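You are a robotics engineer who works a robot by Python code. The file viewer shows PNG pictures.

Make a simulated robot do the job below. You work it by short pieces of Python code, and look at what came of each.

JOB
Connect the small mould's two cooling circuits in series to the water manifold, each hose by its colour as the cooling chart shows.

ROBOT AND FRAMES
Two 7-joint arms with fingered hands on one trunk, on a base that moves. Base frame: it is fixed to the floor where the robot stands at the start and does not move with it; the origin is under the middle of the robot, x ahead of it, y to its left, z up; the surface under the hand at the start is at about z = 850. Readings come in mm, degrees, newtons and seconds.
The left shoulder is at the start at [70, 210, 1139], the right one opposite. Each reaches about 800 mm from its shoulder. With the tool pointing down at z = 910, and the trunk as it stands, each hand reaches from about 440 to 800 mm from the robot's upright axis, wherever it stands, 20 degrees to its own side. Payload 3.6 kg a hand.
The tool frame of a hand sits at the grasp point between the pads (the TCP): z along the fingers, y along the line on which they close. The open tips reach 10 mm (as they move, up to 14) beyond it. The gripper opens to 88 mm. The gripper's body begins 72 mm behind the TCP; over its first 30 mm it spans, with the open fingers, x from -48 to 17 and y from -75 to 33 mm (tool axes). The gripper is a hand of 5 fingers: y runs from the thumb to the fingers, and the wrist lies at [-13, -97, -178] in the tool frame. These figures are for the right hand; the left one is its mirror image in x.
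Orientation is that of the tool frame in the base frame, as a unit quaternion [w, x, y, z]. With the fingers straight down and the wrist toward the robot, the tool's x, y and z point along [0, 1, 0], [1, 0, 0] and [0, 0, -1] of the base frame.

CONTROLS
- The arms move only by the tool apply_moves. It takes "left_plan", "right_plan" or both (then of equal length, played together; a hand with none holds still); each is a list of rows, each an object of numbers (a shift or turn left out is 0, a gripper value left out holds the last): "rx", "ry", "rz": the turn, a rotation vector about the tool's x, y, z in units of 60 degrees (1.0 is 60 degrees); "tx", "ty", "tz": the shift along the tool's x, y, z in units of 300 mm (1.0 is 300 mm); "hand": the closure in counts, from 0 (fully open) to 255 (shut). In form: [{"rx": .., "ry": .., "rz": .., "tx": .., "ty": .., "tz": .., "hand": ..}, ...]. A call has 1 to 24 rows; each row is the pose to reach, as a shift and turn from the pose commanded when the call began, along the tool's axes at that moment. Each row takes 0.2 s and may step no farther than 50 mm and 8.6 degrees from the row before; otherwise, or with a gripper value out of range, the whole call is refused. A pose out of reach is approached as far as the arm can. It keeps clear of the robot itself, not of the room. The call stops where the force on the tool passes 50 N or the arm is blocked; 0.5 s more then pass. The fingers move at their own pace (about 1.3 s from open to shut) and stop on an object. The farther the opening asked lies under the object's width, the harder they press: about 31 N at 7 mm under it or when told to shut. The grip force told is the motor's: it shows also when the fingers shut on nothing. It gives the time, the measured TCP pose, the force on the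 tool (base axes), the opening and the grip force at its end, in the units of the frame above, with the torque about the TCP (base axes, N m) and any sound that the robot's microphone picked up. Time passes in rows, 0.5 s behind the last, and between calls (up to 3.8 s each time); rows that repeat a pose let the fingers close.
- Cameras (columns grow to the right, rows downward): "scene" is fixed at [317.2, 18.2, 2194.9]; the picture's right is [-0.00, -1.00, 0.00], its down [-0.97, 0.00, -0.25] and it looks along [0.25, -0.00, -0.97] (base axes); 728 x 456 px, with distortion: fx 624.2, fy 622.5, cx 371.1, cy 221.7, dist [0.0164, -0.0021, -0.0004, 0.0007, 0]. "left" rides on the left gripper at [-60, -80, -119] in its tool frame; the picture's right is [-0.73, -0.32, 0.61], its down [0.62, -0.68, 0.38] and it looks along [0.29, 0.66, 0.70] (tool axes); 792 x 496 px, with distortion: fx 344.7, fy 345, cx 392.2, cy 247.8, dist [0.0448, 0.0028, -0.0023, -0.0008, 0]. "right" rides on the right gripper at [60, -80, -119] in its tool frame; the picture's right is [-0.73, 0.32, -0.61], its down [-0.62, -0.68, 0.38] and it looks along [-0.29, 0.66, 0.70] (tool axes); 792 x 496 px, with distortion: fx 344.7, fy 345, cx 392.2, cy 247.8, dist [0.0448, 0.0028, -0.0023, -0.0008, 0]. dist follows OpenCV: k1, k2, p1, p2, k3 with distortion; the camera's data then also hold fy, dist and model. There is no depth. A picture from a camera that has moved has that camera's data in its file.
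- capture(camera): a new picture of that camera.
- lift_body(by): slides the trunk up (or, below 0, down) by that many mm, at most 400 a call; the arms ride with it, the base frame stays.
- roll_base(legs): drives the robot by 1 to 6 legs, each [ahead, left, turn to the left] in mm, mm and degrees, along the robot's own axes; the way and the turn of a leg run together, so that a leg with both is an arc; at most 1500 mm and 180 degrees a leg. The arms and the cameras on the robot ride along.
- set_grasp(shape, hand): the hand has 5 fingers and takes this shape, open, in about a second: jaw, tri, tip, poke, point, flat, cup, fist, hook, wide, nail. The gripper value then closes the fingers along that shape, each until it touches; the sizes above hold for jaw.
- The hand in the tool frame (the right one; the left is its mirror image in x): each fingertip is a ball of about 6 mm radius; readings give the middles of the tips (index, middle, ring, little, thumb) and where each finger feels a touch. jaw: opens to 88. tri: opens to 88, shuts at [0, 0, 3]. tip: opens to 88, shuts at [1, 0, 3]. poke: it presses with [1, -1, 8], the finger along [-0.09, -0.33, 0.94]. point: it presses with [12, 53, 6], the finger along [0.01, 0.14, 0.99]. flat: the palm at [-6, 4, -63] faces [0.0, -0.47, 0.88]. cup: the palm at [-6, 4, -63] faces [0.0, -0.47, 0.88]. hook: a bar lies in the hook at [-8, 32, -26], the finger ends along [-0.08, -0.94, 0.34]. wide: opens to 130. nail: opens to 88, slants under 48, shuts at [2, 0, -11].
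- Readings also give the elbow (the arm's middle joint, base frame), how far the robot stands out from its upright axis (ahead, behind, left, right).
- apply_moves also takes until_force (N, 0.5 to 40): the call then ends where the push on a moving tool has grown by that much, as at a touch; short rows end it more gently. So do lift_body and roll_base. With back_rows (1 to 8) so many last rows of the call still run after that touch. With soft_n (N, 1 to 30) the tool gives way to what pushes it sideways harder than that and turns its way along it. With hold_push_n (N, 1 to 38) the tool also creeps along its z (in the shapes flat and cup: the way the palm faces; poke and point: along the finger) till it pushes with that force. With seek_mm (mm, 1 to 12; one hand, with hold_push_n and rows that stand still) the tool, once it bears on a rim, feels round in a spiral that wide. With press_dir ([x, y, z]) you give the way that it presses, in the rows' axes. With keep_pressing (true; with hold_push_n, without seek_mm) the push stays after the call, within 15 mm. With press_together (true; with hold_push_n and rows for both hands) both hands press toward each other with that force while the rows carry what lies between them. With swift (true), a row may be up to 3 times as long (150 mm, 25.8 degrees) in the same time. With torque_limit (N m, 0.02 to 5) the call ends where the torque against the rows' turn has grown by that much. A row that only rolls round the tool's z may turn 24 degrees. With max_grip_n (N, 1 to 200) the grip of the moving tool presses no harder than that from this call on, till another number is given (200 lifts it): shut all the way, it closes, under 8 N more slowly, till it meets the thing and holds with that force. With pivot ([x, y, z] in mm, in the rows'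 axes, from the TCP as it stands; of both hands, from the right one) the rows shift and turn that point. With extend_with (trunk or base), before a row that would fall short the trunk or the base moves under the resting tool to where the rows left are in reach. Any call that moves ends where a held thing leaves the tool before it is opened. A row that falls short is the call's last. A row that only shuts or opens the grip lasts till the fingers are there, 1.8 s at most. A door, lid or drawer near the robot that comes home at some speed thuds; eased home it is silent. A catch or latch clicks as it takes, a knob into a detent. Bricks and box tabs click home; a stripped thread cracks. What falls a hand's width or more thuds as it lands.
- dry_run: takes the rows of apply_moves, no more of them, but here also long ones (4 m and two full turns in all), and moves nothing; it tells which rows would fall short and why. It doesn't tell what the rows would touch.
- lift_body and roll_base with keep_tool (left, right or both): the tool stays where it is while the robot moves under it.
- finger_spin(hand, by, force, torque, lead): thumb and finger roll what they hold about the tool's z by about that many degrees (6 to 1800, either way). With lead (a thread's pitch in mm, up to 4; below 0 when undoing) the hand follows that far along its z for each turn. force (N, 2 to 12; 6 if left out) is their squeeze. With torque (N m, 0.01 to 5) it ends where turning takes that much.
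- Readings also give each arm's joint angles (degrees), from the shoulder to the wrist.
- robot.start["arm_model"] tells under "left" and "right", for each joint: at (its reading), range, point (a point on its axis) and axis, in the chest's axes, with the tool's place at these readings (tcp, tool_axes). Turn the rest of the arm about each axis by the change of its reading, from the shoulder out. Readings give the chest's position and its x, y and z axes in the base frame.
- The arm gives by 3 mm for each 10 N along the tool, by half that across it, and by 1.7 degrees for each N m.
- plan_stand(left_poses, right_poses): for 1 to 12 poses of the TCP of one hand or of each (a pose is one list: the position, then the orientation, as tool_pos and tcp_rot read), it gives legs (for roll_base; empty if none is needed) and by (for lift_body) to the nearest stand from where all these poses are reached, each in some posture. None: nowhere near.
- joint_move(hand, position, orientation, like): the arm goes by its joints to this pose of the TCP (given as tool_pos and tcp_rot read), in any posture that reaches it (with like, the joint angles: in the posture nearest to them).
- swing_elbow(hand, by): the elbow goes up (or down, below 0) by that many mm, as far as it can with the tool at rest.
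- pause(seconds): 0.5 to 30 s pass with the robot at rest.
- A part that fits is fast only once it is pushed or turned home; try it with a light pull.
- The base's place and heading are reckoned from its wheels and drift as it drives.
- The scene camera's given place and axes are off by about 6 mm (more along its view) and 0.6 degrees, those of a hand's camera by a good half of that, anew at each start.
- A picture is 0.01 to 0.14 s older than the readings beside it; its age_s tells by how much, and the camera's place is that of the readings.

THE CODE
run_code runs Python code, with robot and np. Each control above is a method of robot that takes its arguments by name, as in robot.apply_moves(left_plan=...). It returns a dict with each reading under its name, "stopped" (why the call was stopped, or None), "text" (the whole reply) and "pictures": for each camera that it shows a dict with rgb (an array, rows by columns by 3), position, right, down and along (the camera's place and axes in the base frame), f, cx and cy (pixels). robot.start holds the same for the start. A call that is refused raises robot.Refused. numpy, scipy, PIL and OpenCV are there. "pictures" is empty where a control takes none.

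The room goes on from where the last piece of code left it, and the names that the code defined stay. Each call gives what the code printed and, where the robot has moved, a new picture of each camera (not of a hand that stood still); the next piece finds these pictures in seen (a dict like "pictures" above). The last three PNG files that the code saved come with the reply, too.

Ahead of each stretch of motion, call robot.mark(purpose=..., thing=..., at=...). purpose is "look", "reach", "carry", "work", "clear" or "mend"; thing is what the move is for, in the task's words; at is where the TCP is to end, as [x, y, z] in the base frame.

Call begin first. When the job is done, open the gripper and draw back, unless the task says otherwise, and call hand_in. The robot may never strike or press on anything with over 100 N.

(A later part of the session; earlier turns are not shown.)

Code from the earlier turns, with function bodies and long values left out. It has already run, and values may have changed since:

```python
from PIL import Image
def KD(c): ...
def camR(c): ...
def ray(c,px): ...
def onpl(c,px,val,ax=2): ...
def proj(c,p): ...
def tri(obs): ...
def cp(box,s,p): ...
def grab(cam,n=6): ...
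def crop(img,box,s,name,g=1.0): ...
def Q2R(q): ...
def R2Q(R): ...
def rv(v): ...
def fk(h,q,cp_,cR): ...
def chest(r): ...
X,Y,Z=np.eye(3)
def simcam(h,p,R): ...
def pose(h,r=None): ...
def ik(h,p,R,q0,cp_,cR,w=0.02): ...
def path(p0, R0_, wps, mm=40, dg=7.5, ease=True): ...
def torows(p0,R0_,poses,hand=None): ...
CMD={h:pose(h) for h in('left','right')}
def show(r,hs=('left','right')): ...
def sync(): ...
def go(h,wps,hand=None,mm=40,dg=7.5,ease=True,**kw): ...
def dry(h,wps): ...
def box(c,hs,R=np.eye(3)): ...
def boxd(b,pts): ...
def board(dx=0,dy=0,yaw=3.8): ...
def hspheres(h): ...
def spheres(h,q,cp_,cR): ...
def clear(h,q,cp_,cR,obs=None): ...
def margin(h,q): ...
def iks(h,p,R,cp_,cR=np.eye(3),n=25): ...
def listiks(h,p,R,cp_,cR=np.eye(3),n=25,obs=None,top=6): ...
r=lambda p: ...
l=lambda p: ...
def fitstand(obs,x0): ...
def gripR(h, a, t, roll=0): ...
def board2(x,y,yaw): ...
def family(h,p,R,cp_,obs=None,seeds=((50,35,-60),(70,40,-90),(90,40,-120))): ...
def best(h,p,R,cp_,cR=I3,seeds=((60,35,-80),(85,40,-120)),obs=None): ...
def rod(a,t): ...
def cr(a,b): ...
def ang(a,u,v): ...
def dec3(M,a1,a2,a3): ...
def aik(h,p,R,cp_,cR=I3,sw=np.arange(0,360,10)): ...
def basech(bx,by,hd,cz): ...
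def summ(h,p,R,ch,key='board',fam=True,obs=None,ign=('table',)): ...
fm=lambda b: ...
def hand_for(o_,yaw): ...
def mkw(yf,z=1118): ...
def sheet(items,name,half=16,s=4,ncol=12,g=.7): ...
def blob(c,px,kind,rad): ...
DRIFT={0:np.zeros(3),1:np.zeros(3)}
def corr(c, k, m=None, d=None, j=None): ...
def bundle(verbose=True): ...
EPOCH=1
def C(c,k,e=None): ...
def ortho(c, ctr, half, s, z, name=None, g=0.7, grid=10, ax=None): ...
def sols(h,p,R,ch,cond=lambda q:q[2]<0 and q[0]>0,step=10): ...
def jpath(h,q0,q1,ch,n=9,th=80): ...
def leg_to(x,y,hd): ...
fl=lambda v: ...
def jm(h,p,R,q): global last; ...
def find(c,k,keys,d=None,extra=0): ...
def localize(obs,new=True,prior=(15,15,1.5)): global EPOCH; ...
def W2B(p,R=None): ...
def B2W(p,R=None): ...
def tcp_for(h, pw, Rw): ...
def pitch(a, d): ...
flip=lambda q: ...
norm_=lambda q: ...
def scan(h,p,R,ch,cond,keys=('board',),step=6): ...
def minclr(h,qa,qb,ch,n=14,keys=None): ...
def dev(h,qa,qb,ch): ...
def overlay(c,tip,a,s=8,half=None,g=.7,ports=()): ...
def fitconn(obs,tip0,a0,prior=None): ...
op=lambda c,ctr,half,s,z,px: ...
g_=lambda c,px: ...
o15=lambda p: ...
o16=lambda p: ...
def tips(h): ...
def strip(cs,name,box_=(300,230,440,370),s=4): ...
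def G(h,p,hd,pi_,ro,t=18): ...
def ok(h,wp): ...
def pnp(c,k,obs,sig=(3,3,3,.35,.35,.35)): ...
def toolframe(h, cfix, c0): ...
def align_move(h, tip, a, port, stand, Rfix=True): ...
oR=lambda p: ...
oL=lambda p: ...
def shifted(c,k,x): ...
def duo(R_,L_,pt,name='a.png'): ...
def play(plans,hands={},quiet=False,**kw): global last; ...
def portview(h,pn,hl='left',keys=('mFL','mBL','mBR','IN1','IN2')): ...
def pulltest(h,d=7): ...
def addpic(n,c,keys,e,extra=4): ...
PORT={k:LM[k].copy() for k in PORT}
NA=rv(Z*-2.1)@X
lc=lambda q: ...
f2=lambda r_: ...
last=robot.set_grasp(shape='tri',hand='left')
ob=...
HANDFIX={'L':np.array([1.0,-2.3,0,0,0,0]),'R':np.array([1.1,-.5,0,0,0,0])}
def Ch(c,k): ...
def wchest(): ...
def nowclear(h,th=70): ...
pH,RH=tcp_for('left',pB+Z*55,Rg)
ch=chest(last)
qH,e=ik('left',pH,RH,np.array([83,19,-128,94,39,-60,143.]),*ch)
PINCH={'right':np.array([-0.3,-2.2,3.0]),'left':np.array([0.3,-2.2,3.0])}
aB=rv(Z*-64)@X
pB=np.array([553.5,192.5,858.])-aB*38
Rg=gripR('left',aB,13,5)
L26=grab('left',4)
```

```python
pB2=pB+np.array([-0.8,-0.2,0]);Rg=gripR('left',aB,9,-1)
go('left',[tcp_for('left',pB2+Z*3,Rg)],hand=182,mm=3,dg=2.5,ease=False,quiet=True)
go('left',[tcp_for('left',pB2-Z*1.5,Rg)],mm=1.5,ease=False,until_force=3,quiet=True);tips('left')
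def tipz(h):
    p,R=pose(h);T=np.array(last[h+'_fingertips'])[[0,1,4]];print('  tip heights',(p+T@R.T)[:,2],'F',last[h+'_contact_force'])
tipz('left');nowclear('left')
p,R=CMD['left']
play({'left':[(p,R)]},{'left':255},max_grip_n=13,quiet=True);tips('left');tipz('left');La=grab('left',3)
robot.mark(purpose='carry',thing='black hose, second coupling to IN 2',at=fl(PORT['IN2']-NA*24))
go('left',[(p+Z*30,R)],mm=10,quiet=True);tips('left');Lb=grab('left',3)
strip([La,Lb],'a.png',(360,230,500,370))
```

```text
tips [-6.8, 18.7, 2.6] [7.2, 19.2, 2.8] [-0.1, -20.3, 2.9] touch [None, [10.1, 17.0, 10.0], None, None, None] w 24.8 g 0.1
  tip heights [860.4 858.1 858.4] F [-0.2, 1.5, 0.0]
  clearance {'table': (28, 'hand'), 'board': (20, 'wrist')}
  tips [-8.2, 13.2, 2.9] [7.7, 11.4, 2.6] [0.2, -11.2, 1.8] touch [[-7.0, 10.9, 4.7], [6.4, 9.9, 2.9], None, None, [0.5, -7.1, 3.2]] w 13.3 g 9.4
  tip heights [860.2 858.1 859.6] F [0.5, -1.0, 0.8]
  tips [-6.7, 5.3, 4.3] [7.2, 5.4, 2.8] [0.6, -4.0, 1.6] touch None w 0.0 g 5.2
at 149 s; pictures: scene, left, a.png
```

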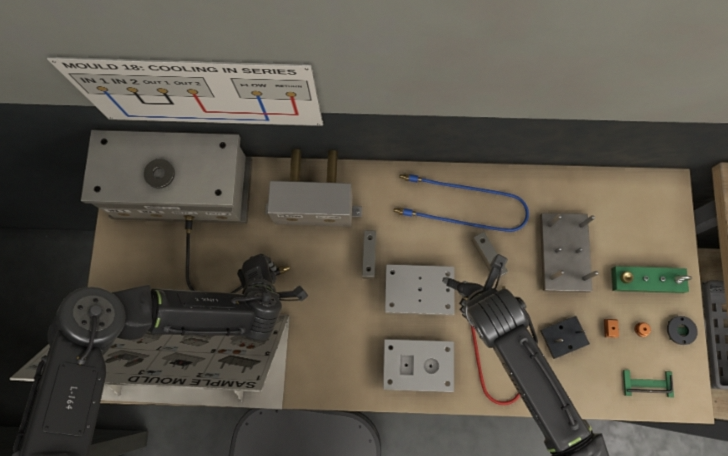

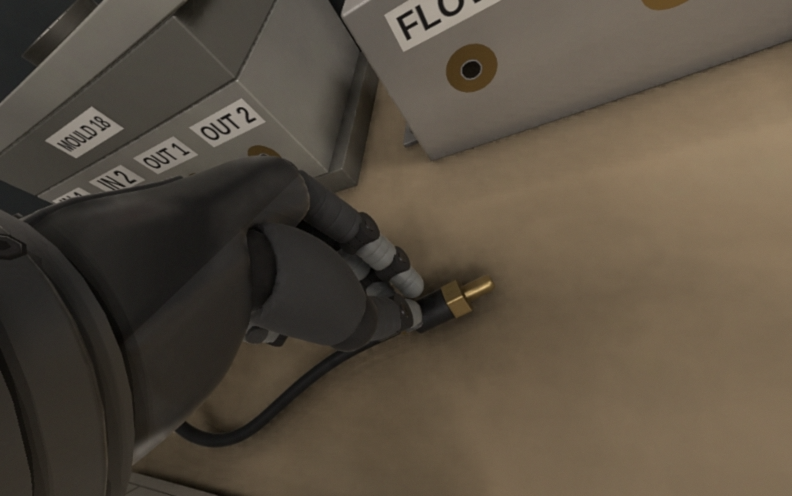

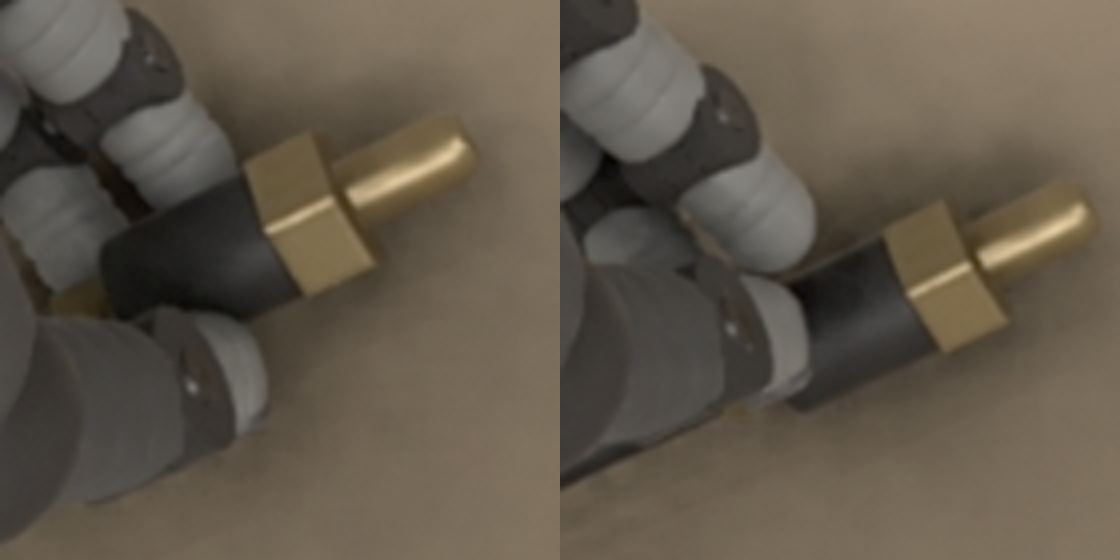

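```python
ortho(Ch(Lb,'L'),(540,220),45,7,857.5,'a.png')
print(pose('left'),CMD['left'][0])
```

```text
(array([532.5, 228.9, 879.8]), array([[-0.4,  0.9,  0.1],
       [ 0.9,  0.4, -0.1],
       [-0.2,  0. , -1. ]])) [532.5 228.9 879.8]
at 149 s; pictures: a.png
```

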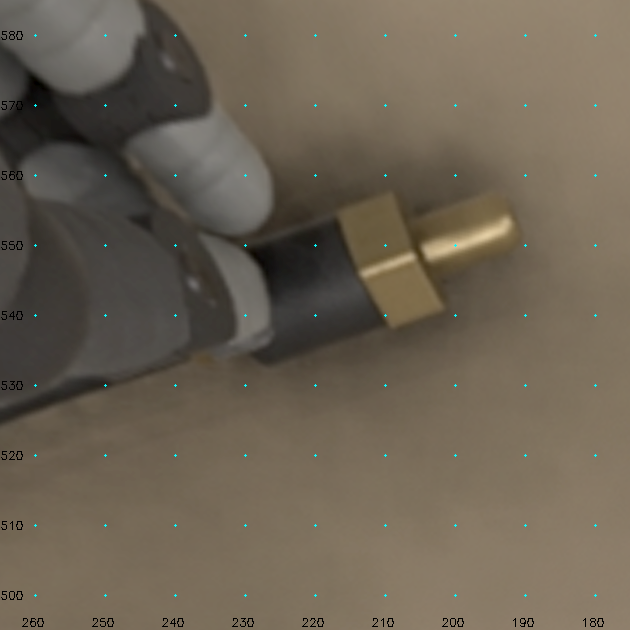

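```python
robot.mark(purpose='mend',thing='black hose, second coupling',at=[542,228,861])
PINCH['left']=np.array([0.3,0,3.0])
aB=rv(Z*-72)@X;pB=np.array([553.3,191,858.])-aB*39;Rg=gripR('left',aB,8,-1.5)
pa=tcp_for('left',pB+Z*16,Rg)
play({'left':[pa,pa,pa]},{'left':175},quiet=True)
go('left',[tcp_for('left',pB+Z*1,Rg)],mm=6,ease=False,quiet=True);tipz('left');nowclear('left')
p,R=CMD['left']
play({'left':[(p,R)]*4},hold_push_n=5,quiet=True);tips('left');tipz('left')
play({'left':[CMD['left']]*3},{'left':255},hold_push_n=4,max_grip_n=16,quiet=True);tips('left');tipz('left');La=grab('left',3)
strip([La],'a.png',(360,230,500,370),5)
```

```text
tip heights [859.5 856.6 858.6] F [0.3, 0.4, -0.9]
  clearance {'table': (28, 'hand'), 'board': (23, 'wrist')}
  tips [-7.2, 20.0, 2.8] [7.5, 19.9, 2.0] [-0.1, -20.3, 1.7] touch [None, [11.3, 17.9, 8.9], None, None, [5.6, -22.4, 8.9]] w 27.8 g 0.0
  tip heights [860.1 858.9 859.2] F [-1.5, 1.1, 4.4]
  tips [-7.1, 11.6, 3.3] [6.8, 9.3, 2.8] [-1.0, -18.5, 3.3] touch [None, [10.9, 7.2, 8.5], None, None, [-0.1, -12.9, 3.3]] w 13.9 g 11.9
  tip heights [858.9 857.5 857.2] F [1.2, 1.7, 5.0]
at 154 s; pictures: scene, left, a.png
```

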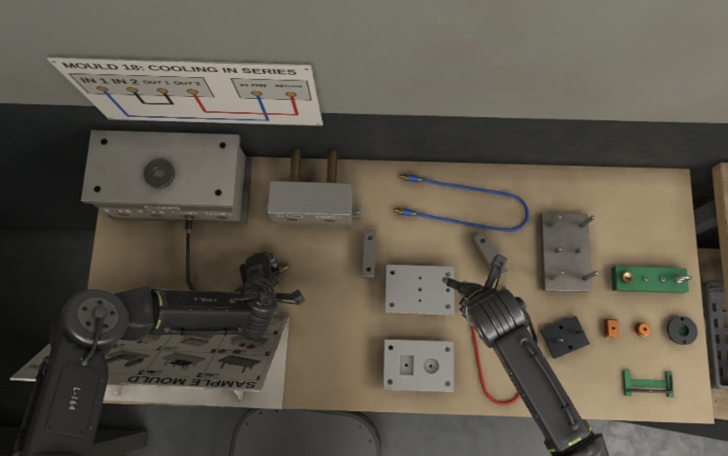

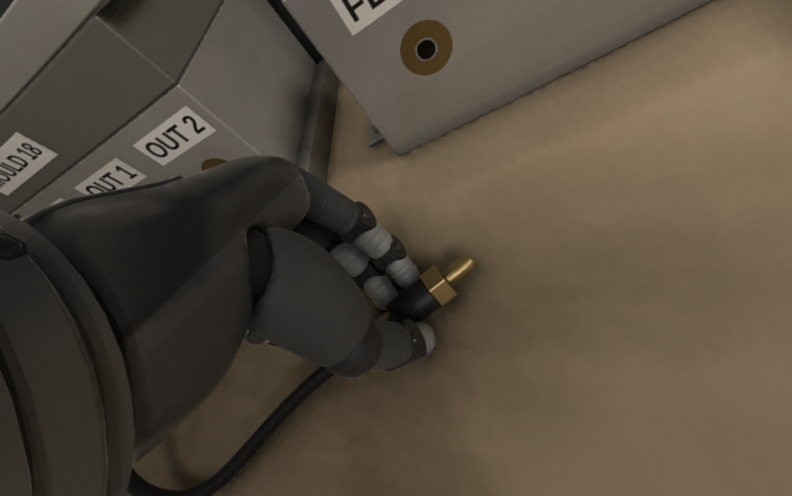

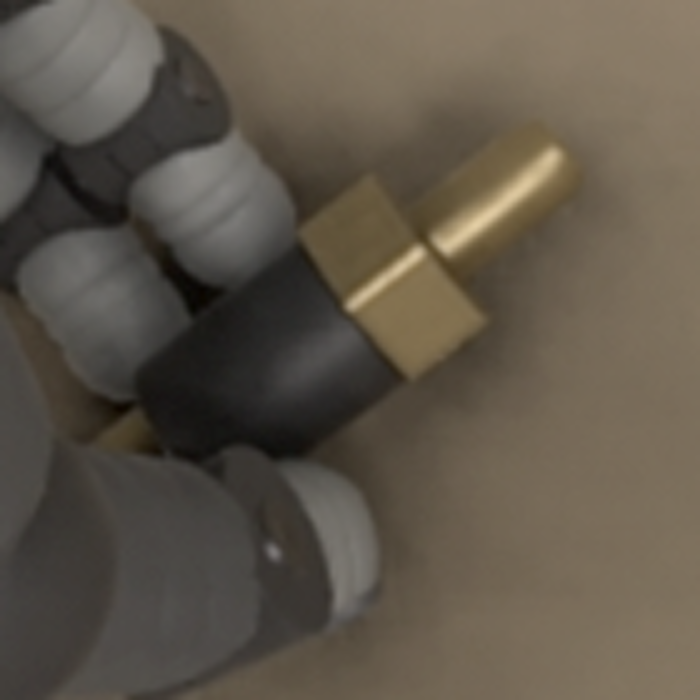

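```python
play({'left':[CMD['left']]*5},{'left':255},hold_push_n=1.5,max_grip_n=16,quiet=True);tips('left');tipz('left');La=grab('left',3)
robot.mark(purpose='carry',thing='black hose, second coupling to IN 2',at=fl(PORT['IN2']-NA*24))
p,R=CMD['left']
go('left',[(p+Z*14,R)],mm=4,ease=False,quiet=True);tips('left');Lb=grab('left',3);print(last['stopped'])
strip([La,Lb],'a.png',(360,230,500,370),5)
```

```text
tips [-8.3, 7.4, 3.6] [7.1, 6.9, 1.5] [1.2, -13.3, 1.8] touch [[-7.6, 5.6, 3.0], [7.4, 4.5, 3.4], None, None, [0.2, -9.7, 1.2]] w 8.0 g 16.0
  tip heights [857.9 857.9 858. ] F [0.6, 0.0, 2.9]
  tips [-7.4, 2.3, 2.8] [8.6, 1.9, 1.3] [-0.5, -3.7, -0.3] touch [[-9.0, 8.3, -16.8], None, None, None, [-0.7, -8.2, -19.9]] w 4.4 g 7.4
None
at 157 s; pictures: scene, left, a.png
```

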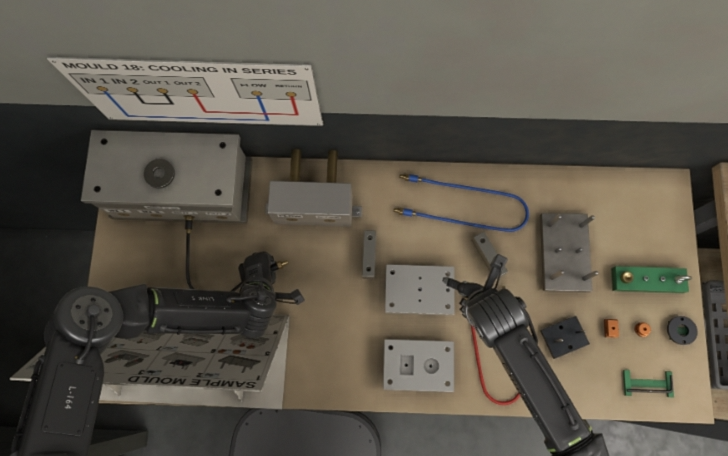

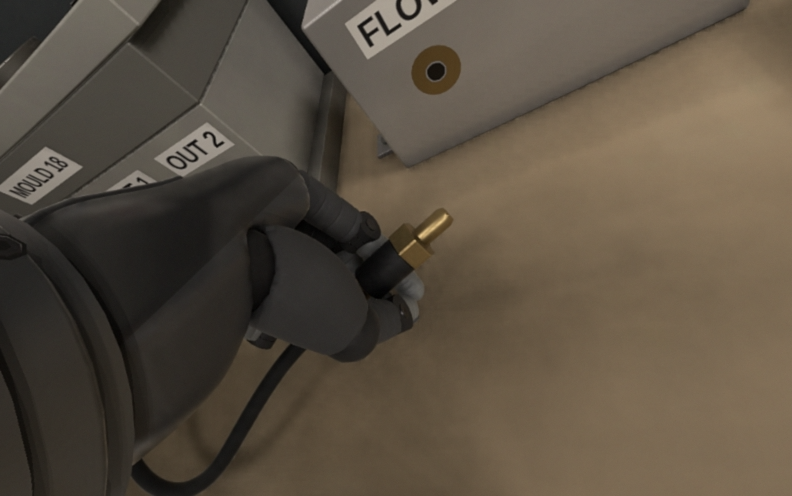

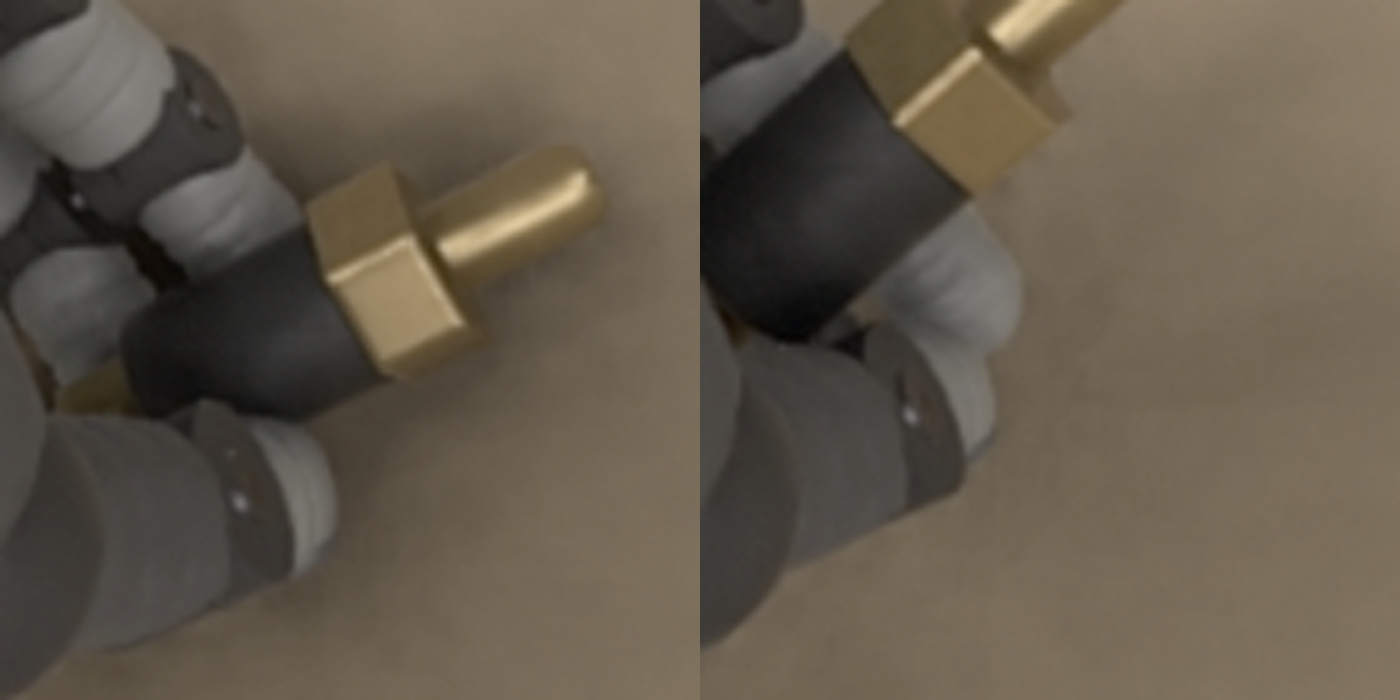

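```python
last=robot.pause(seconds=0.5);tips('left');print(last['left_fingertips'])
Lc=grab('left',4);Sd=grab('scene',5)
crop(Lc['rgb'],(240,150,500,400),4,'a.png',.6);ortho(C(Sd,'S'),(540,230),90,4,885,'b.png',grid=20);
```

```text
tips [-7.4, 2.3, 2.8] [8.6, 1.9, 1.3] [-0.5, -3.7, -0.3] touch [[-8.8, 7.9, -17.5], None, None, None, [-0.9, -9.1, -20.7]] w 3.7 g 7.3
[[-7.4, 2.3, 2.8], [8.6, 1.9, 1.3], [22.4, -3.8, -54.9], [31.1, -4.9, -59.2], [-0.5, -3.7, -0.3]]
at 157 s; pictures: scene, a.png, b.png
```

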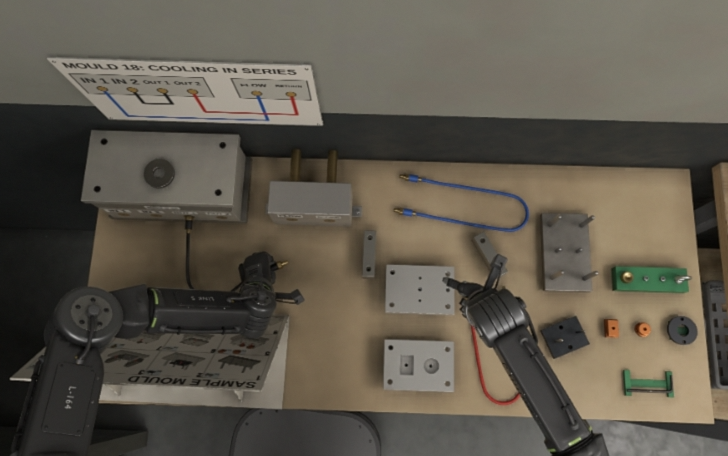

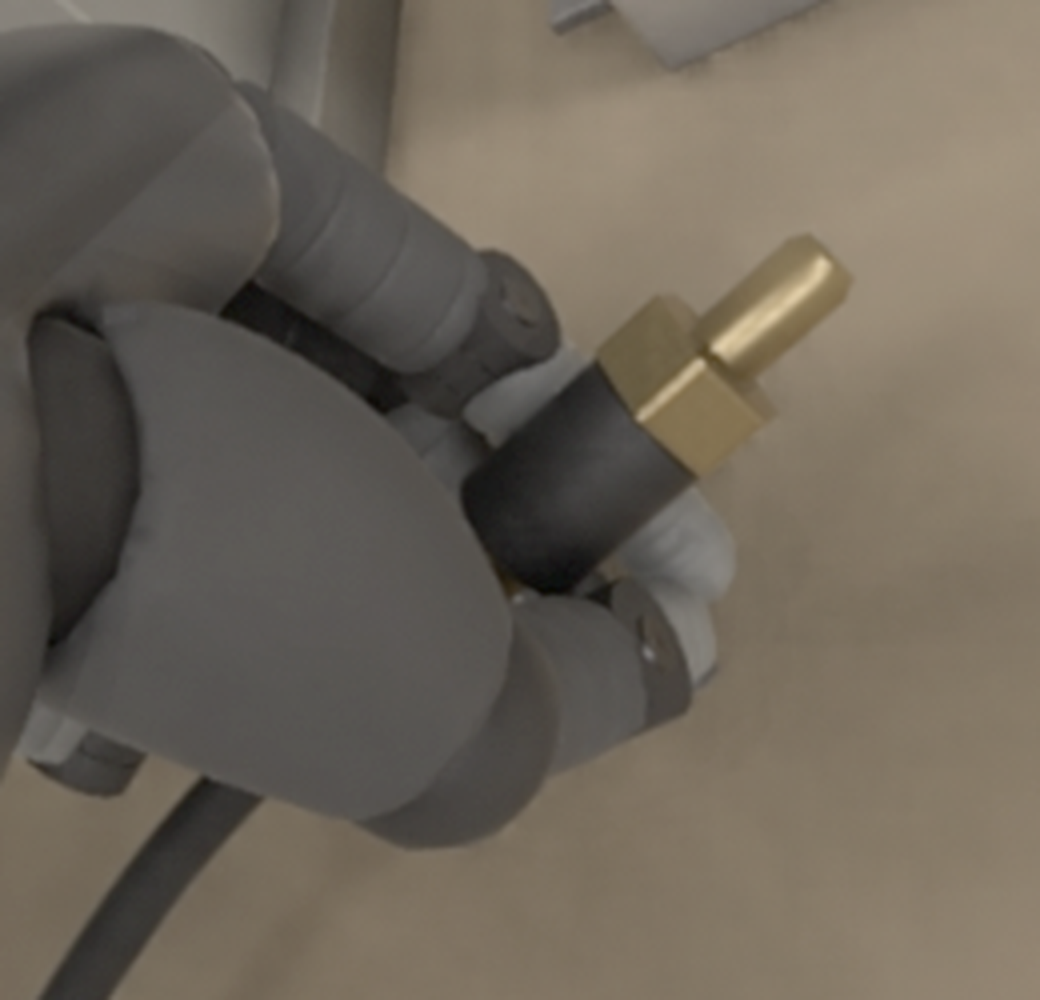

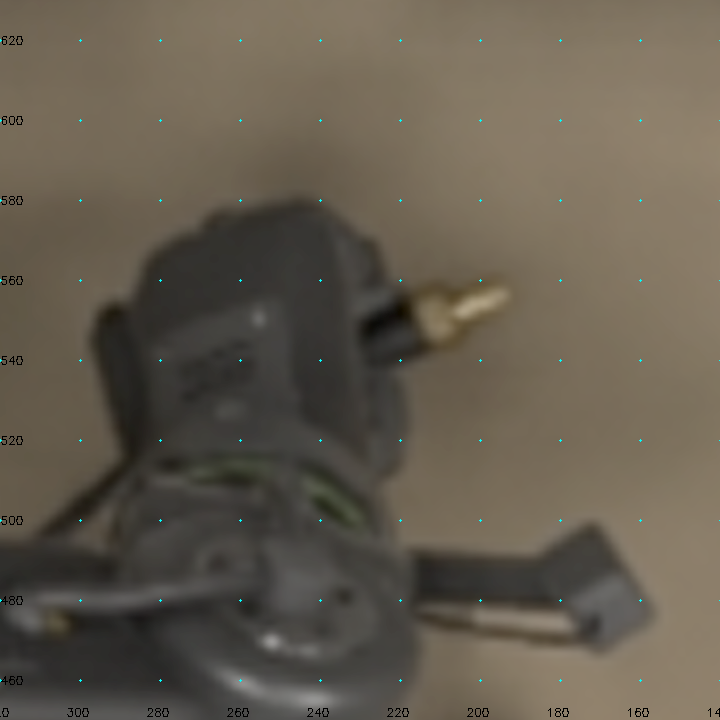

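```python
def inhand(h,c,pts,mid,extra=(),t0=0):
    k=h[0].upper();cc=Ch(c,k);pw,Rw=B2W(*pose(h));sx=1 if h=='right' else -1
    a0=Rw@np.array([sx*np.cos(np.radians(t0)),0,np.sin(np.radians(t0))]);m=pw+Rw@np.array(mid,float)
    def prior(t_,a_):
        d=(m-t_)-a_*((m-t_)@a_);return np.r_[Rw.T@d/1.2,(Rw.T@a_)[1]/.15]
    tip,a=fitconn([(cc,s,np.array(px),sg) for s,px,sg in pts]+list(extra),m+a0*35,a0,prior)
    tt,at=Rw.T@(tip-pw),Rw.T@a;print('in tool: tip',tt,'axis',at.round(3).tolist(),'t',np.degrees(np.arctan2(at[2],abs(at[0]))).round(1),'s at pinch',((tip-m)@a).round(1));return tip,a,tt,at
oc=lambda p:cp((240,150),4,p);Sc=C(Sd,'S');g_=lambda px:op(Sc,(540,230),90,4,885,px)
tip,a2,tt_,at_=inhand('left',Lc,[(0,oc((828,255)),.5),(14,oc((720,352)),.5),(22,oc((652,418)),.6),(42,oc((522,538)),1)],(-4.8,-.6,-19),[(Sc,0,g_((510,293)),1.5),(Sc,22,g_((418,320)),1.5)],-8)
Image.fromarray(np.hstack([overlay(Ch(Lc,'L'),tip,a2),overlay(Sc,tip,a2)])).save('a.png')
def holdpose(h,tt,at,tipw,aw,roll):
    # hand pose that puts the held coupling's tip at tipw along aw; roll as in gripR
    t=np.degrees(np.arctan2(at[2],abs(at[0])));R=gripR(h,aw,t,roll);aw=np.array(aw)/np.linalg.norm(aw);c=np.cross(R@at,aw);n=np.linalg.norm(c)
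    if n>1e-9:R=rv(c/n*np.degrees(np.arcsin(n)))@R
    return np.array(tipw)-R@tt,R
hv=lambda hd,pi_=0:pitch(rv(Z*hd)@X,pi_) if pi_ else rv(Z*hd)@X
ch=wchest()
for ro in(30,45,60):
    for so in(30,-14):
        pp,RR=holdpose('left',tt_,at_,PORT['IN2']-NA*so,NA,ro);r_=scan('left',pp,RR,ch,lc);print(ro,so,pp,f2(r_),None if r_ is None else {k:v for k,v in r_[4].items() if v[0]<50})
```

```text
tip [553.5 189.1 902.4] heading -73.4 pitch 12.8 res [ 0.4 -0.9 -1.7  2.6  2.  -2.3 -0.8  0.6  0.3  0.   1.2  0.1  0.  -0.8  0.1 -0.1]
in tool: tip [-44.1  -0.4 -22.9] axis [-0.995, -0.02, -0.094] t -5.4 s at pinch 39.5
30 30 [580.8 467.9 882.7] m24 c93 [76, 38, -122, 61, 96, -57, 119] {'mould': (-3, 'cam'), 'table': (32, 'hand')}
30 -14 [624.8 466.3 882.7] m21 c99 [73, 28, -124, 39, 109, -60, 105] {'mould': (-4, 'cam'), 'table': (32, 'hand')}
45 30 [580.7 464.1 885.8] m24 c89 [75, 41, -123, 56, 118, -51, 98] {'mould': (-2, 'cam'), 'table': (23, 'hand')}
45 -14 [624.6 462.5 885.8] m22 c84 [70, 29, -123, 30, 130, -59, 85] {'mould': (-3, 'cam'), 'table': (23, 'hand')}
60 30 [580.6 461.3 889.7] m23 c73 [70, 41, -120, 45, 141, -55, 75] {'mould': (-8, 'cam'), 'table': (15, 'hand')}
60 -14 [624.5 459.7 889.7] --- None
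at 157 s; pictures: a.png
```

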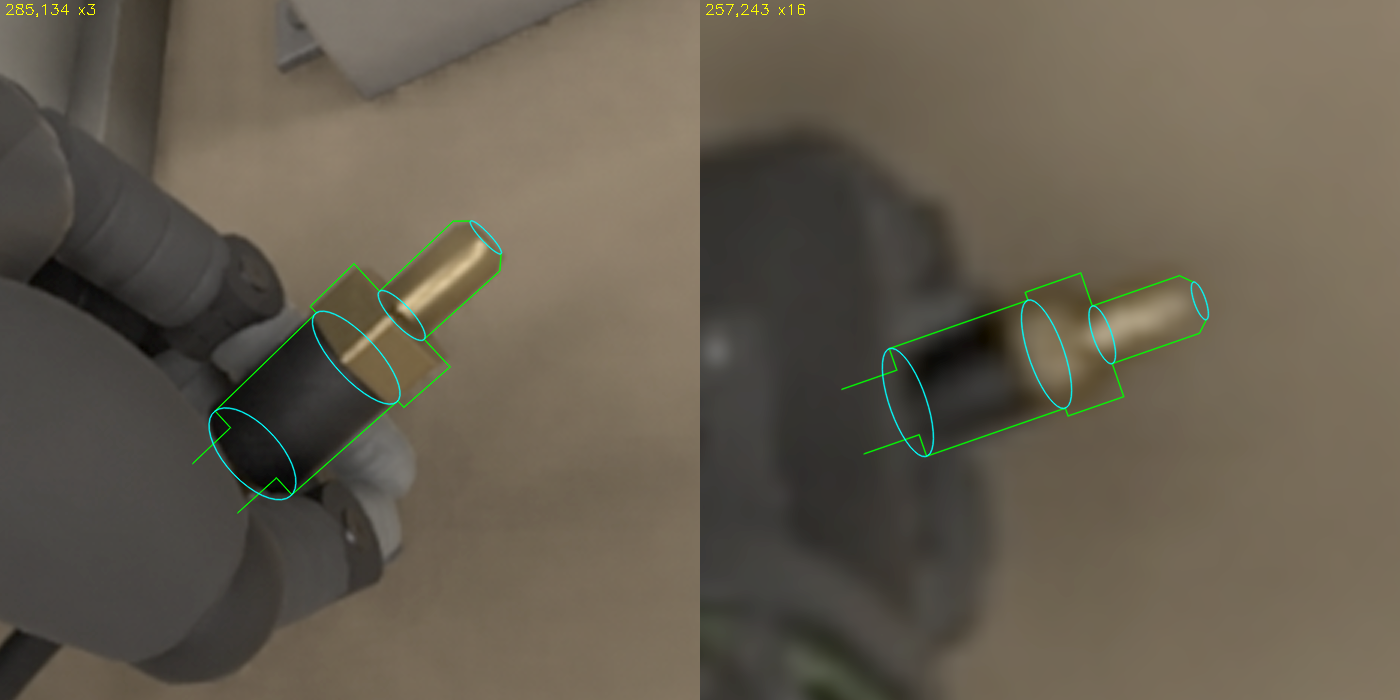

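```python
def HP(h,tipw,hd,pi_,ro): return W2B(*holdpose(h,tt_,at_,tipw,hv(hd,pi_),ro))
wp=[HP('left',(580,245,930),-50,10,5),HP('left',(603,330,978),-20,8,15),HP('left',(610,405,998),-3,8,26)]
q=np.array(last['left_joint angles']);ch=chest(last)
for pp,RR in path(*CMD['left'],wp,mm=40)[::2]:
    q,e=ik('left',pp,RR,q,*ch);print(q.round(0),round(e),{k:v for k,v in clear('left',q,*wchest()).items() if v[0]<45})
if ok('left',wp):
    go('left',wp,mm=16,dg=5);tips('left');nowclear('left')
    Ld=grab('left',3);Sd=grab('scene',4);Rd=grab('right',3)
    strip([Lc,Ld],'a.png',(330,180,500,350),4);crop(Sd['rgb'],(120,170,320,330),6,'b.png',.6)
```

```text
[  71.   18. -122.   85.   29.  -66.  133.] 0 {'table': (43, 'hand'), 'board': (37, 'wrist')}
[  73.   21. -118.   85.   40.  -72.  134.] 0 {}
[  74.   25. -113.   86.   49.  -76.  137.] 0 {}
[  76.   31. -109.   87.   58.  -79.  140.] 0 {}
[  77.   39. -105.   89.   65.  -78.  143.] 0 {}
[  77.   46. -102.   90.   71.  -76.  143.] 0 {}
t 160.5 stopped: stopped in row 15 (left hand): the held thing left the tool; the commanded pose is now the measured one base [5.3, 230.4, -7.9] chest [12.2, 225.6, 1347.5]
  left [556.8, 353.3, 958.4] F [0.3, -0.2, -1.0] T [0.01, -0.01, -0.02] w 0.0 g 10.8 q [84.9, 33.6, -118.6, 88.8, 70.3, -72.4, 146.2] el [390.9, 538.8, 1308.3]
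  | left joints allow a turn about the tool's z of: [200.0, -70.0]
  | stopped in row 15 (left hand): the held thing left the tool; the commanded pose is now the measured one
  tips [-8.0, 0.5, 2.9] [7.7, -0.7, 1.6] [0.6, -2.9, -0.4] touch None w 0.0 g 10.8
  clearance {}
at 161 s; pictures: scene, left, a.png, b.png
```

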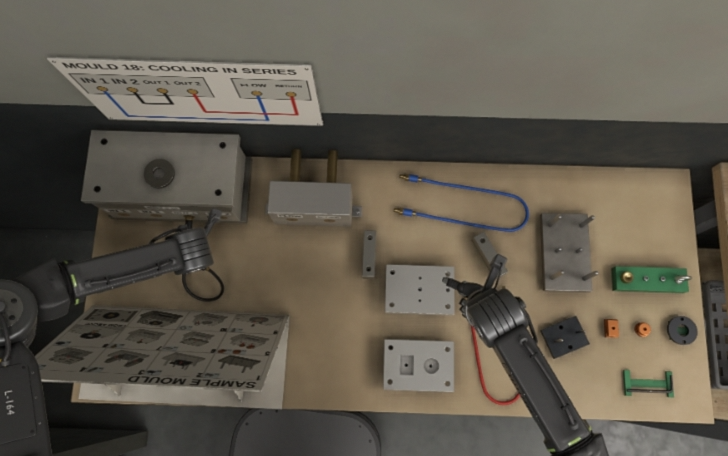

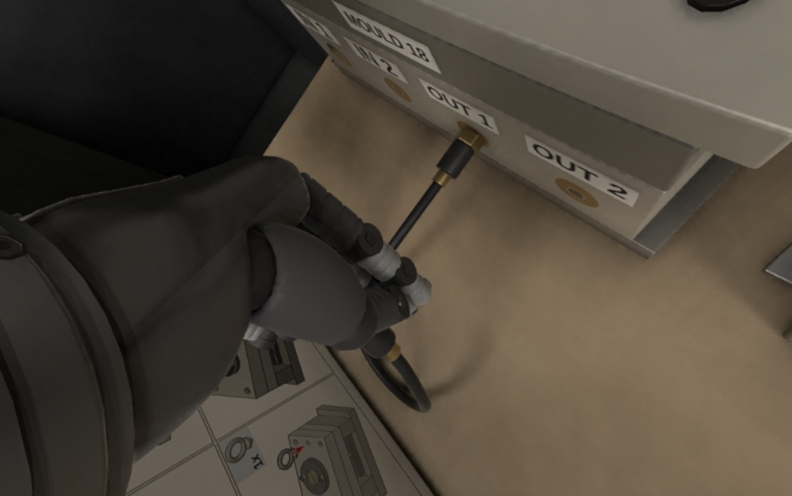

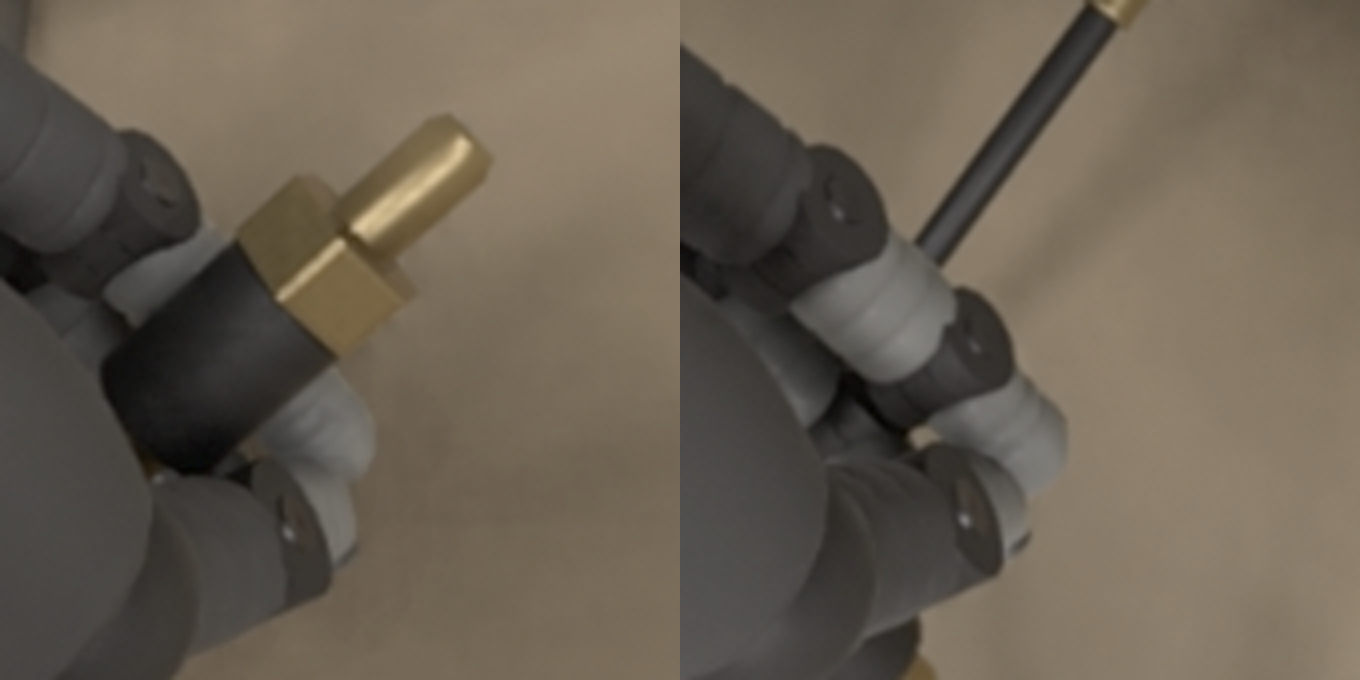

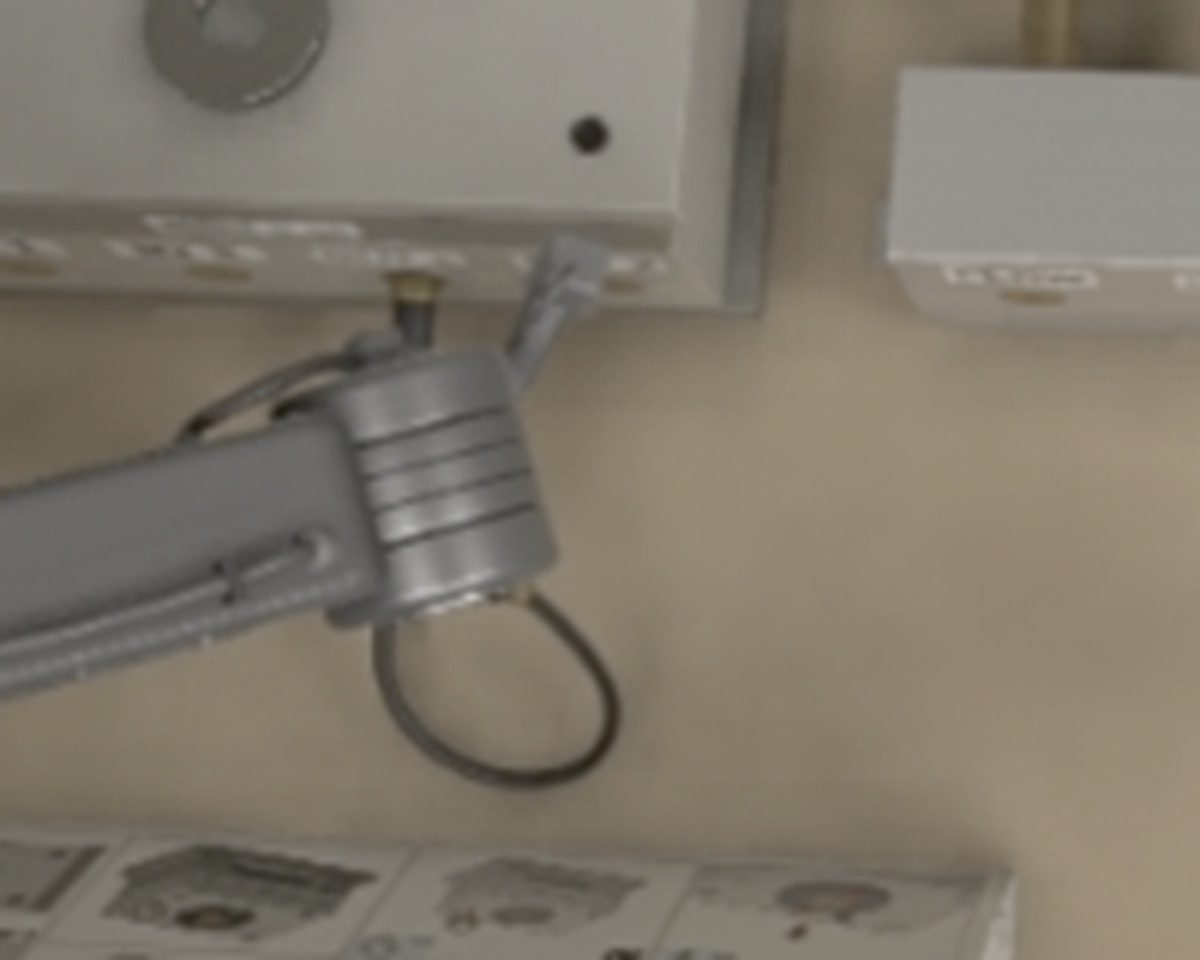

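```python
Sc=C(Sd,'S');cl_=C(Ld,'L')
print('ferrule',tri([(cl_,(393,353)),(Sc,cp((120,170),6,(522,596)))]))
print('loop right',tri([(cl_,(424,404)),(Sc,cp((120,170),6,(612,715)))]))
crop(Ld['rgb'],(300,260,460,420),7,'a.png',.55)
print(B2W(*pose('left'))[0],cl_['position'])
```

```text
ferrule (array([533.5, 348.2, 934.6]), [2.1, 2.1])
loop right (array([501.4, 330.3, 875.9]), [1.5, 1.5])
[561.6 352.1 958.4] [ 597.4  294.8 1094.5]
at 161 s; pictures: a.png
```

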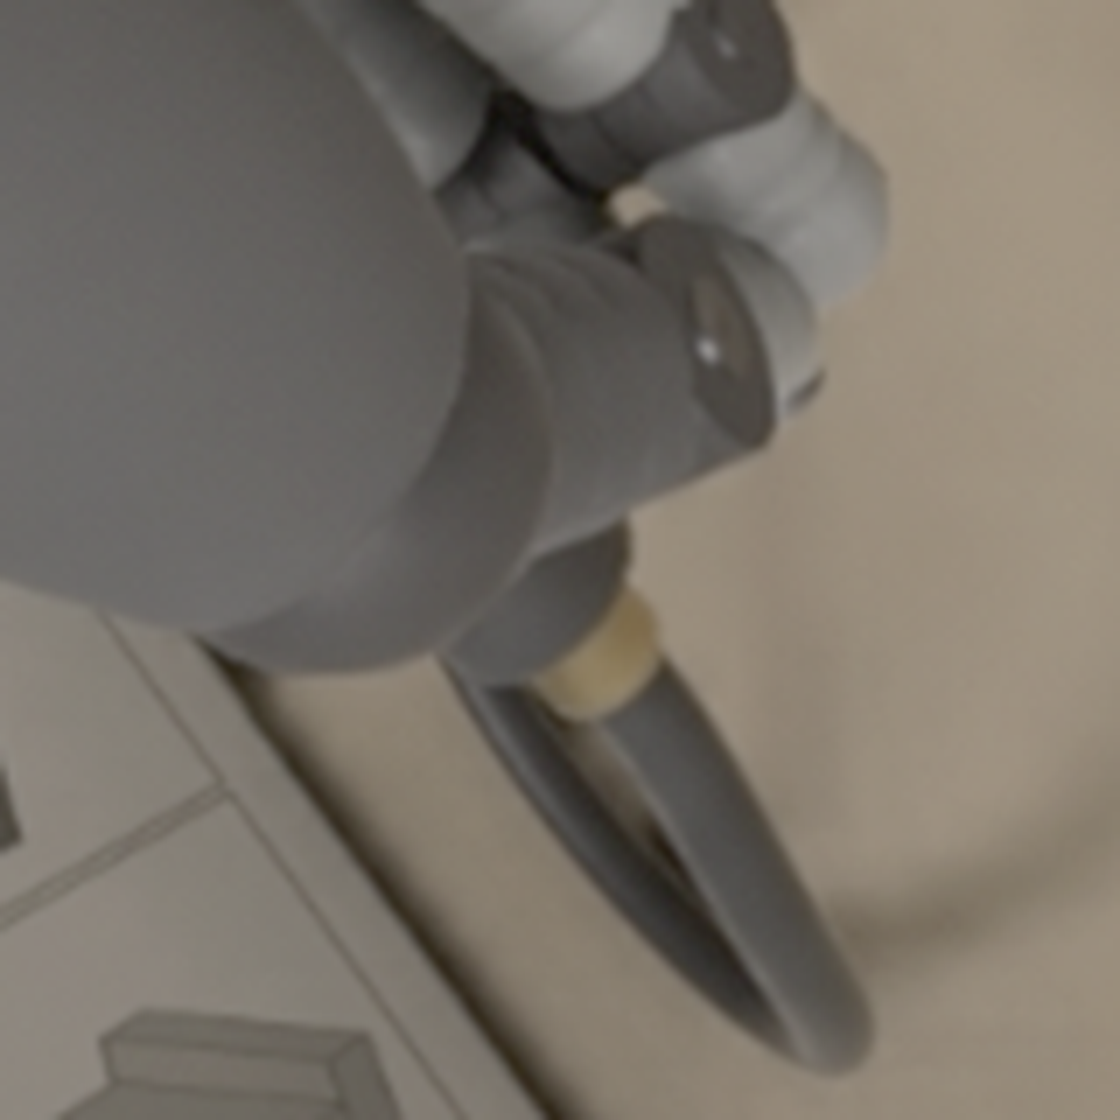

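```python
robot.mark(purpose='mend',thing='black hose, second coupling',at=[565,380,1040])
p,R=CMD['left']
play({'left':[(p,R)]},{'left':120},quiet=True,max_grip_n=12);Le=grab('left',2)
tg=W2B(np.array([570,395,1030.]),gripR('left',hv(-5),12,35))
if ok('left',[tg]): go('left',[tg],mm=20);nowclear('left')
Lf=grab('left',4);Sf=grab('scene',5)
strip([Ld,Le],'a.png',(300,240,480,430),4);crop(Sf['rgb'],(120,170,320,330),6,'b.png',.6)
```

```text
t 165.3 stopped: None base [5.3, 230.4, -7.9] chest [11.9, 227.9, 1348.4]
  left [564.1, 397.3, 1029.3] F [0.0, -0.1, -0.1] T [0.01, 0.0, 0.0] w 46.5 g 0.1 q [88.8, 54.2, -110.6, 101.2, 74.8, -65.1, 151.9] el [337.0, 629.6, 1333.8]
  | left joints allow a turn about the tool's z of: [100.0, -90.0]
  clearance {}
at 165 s; pictures: scene, left, a.png, b.png
```

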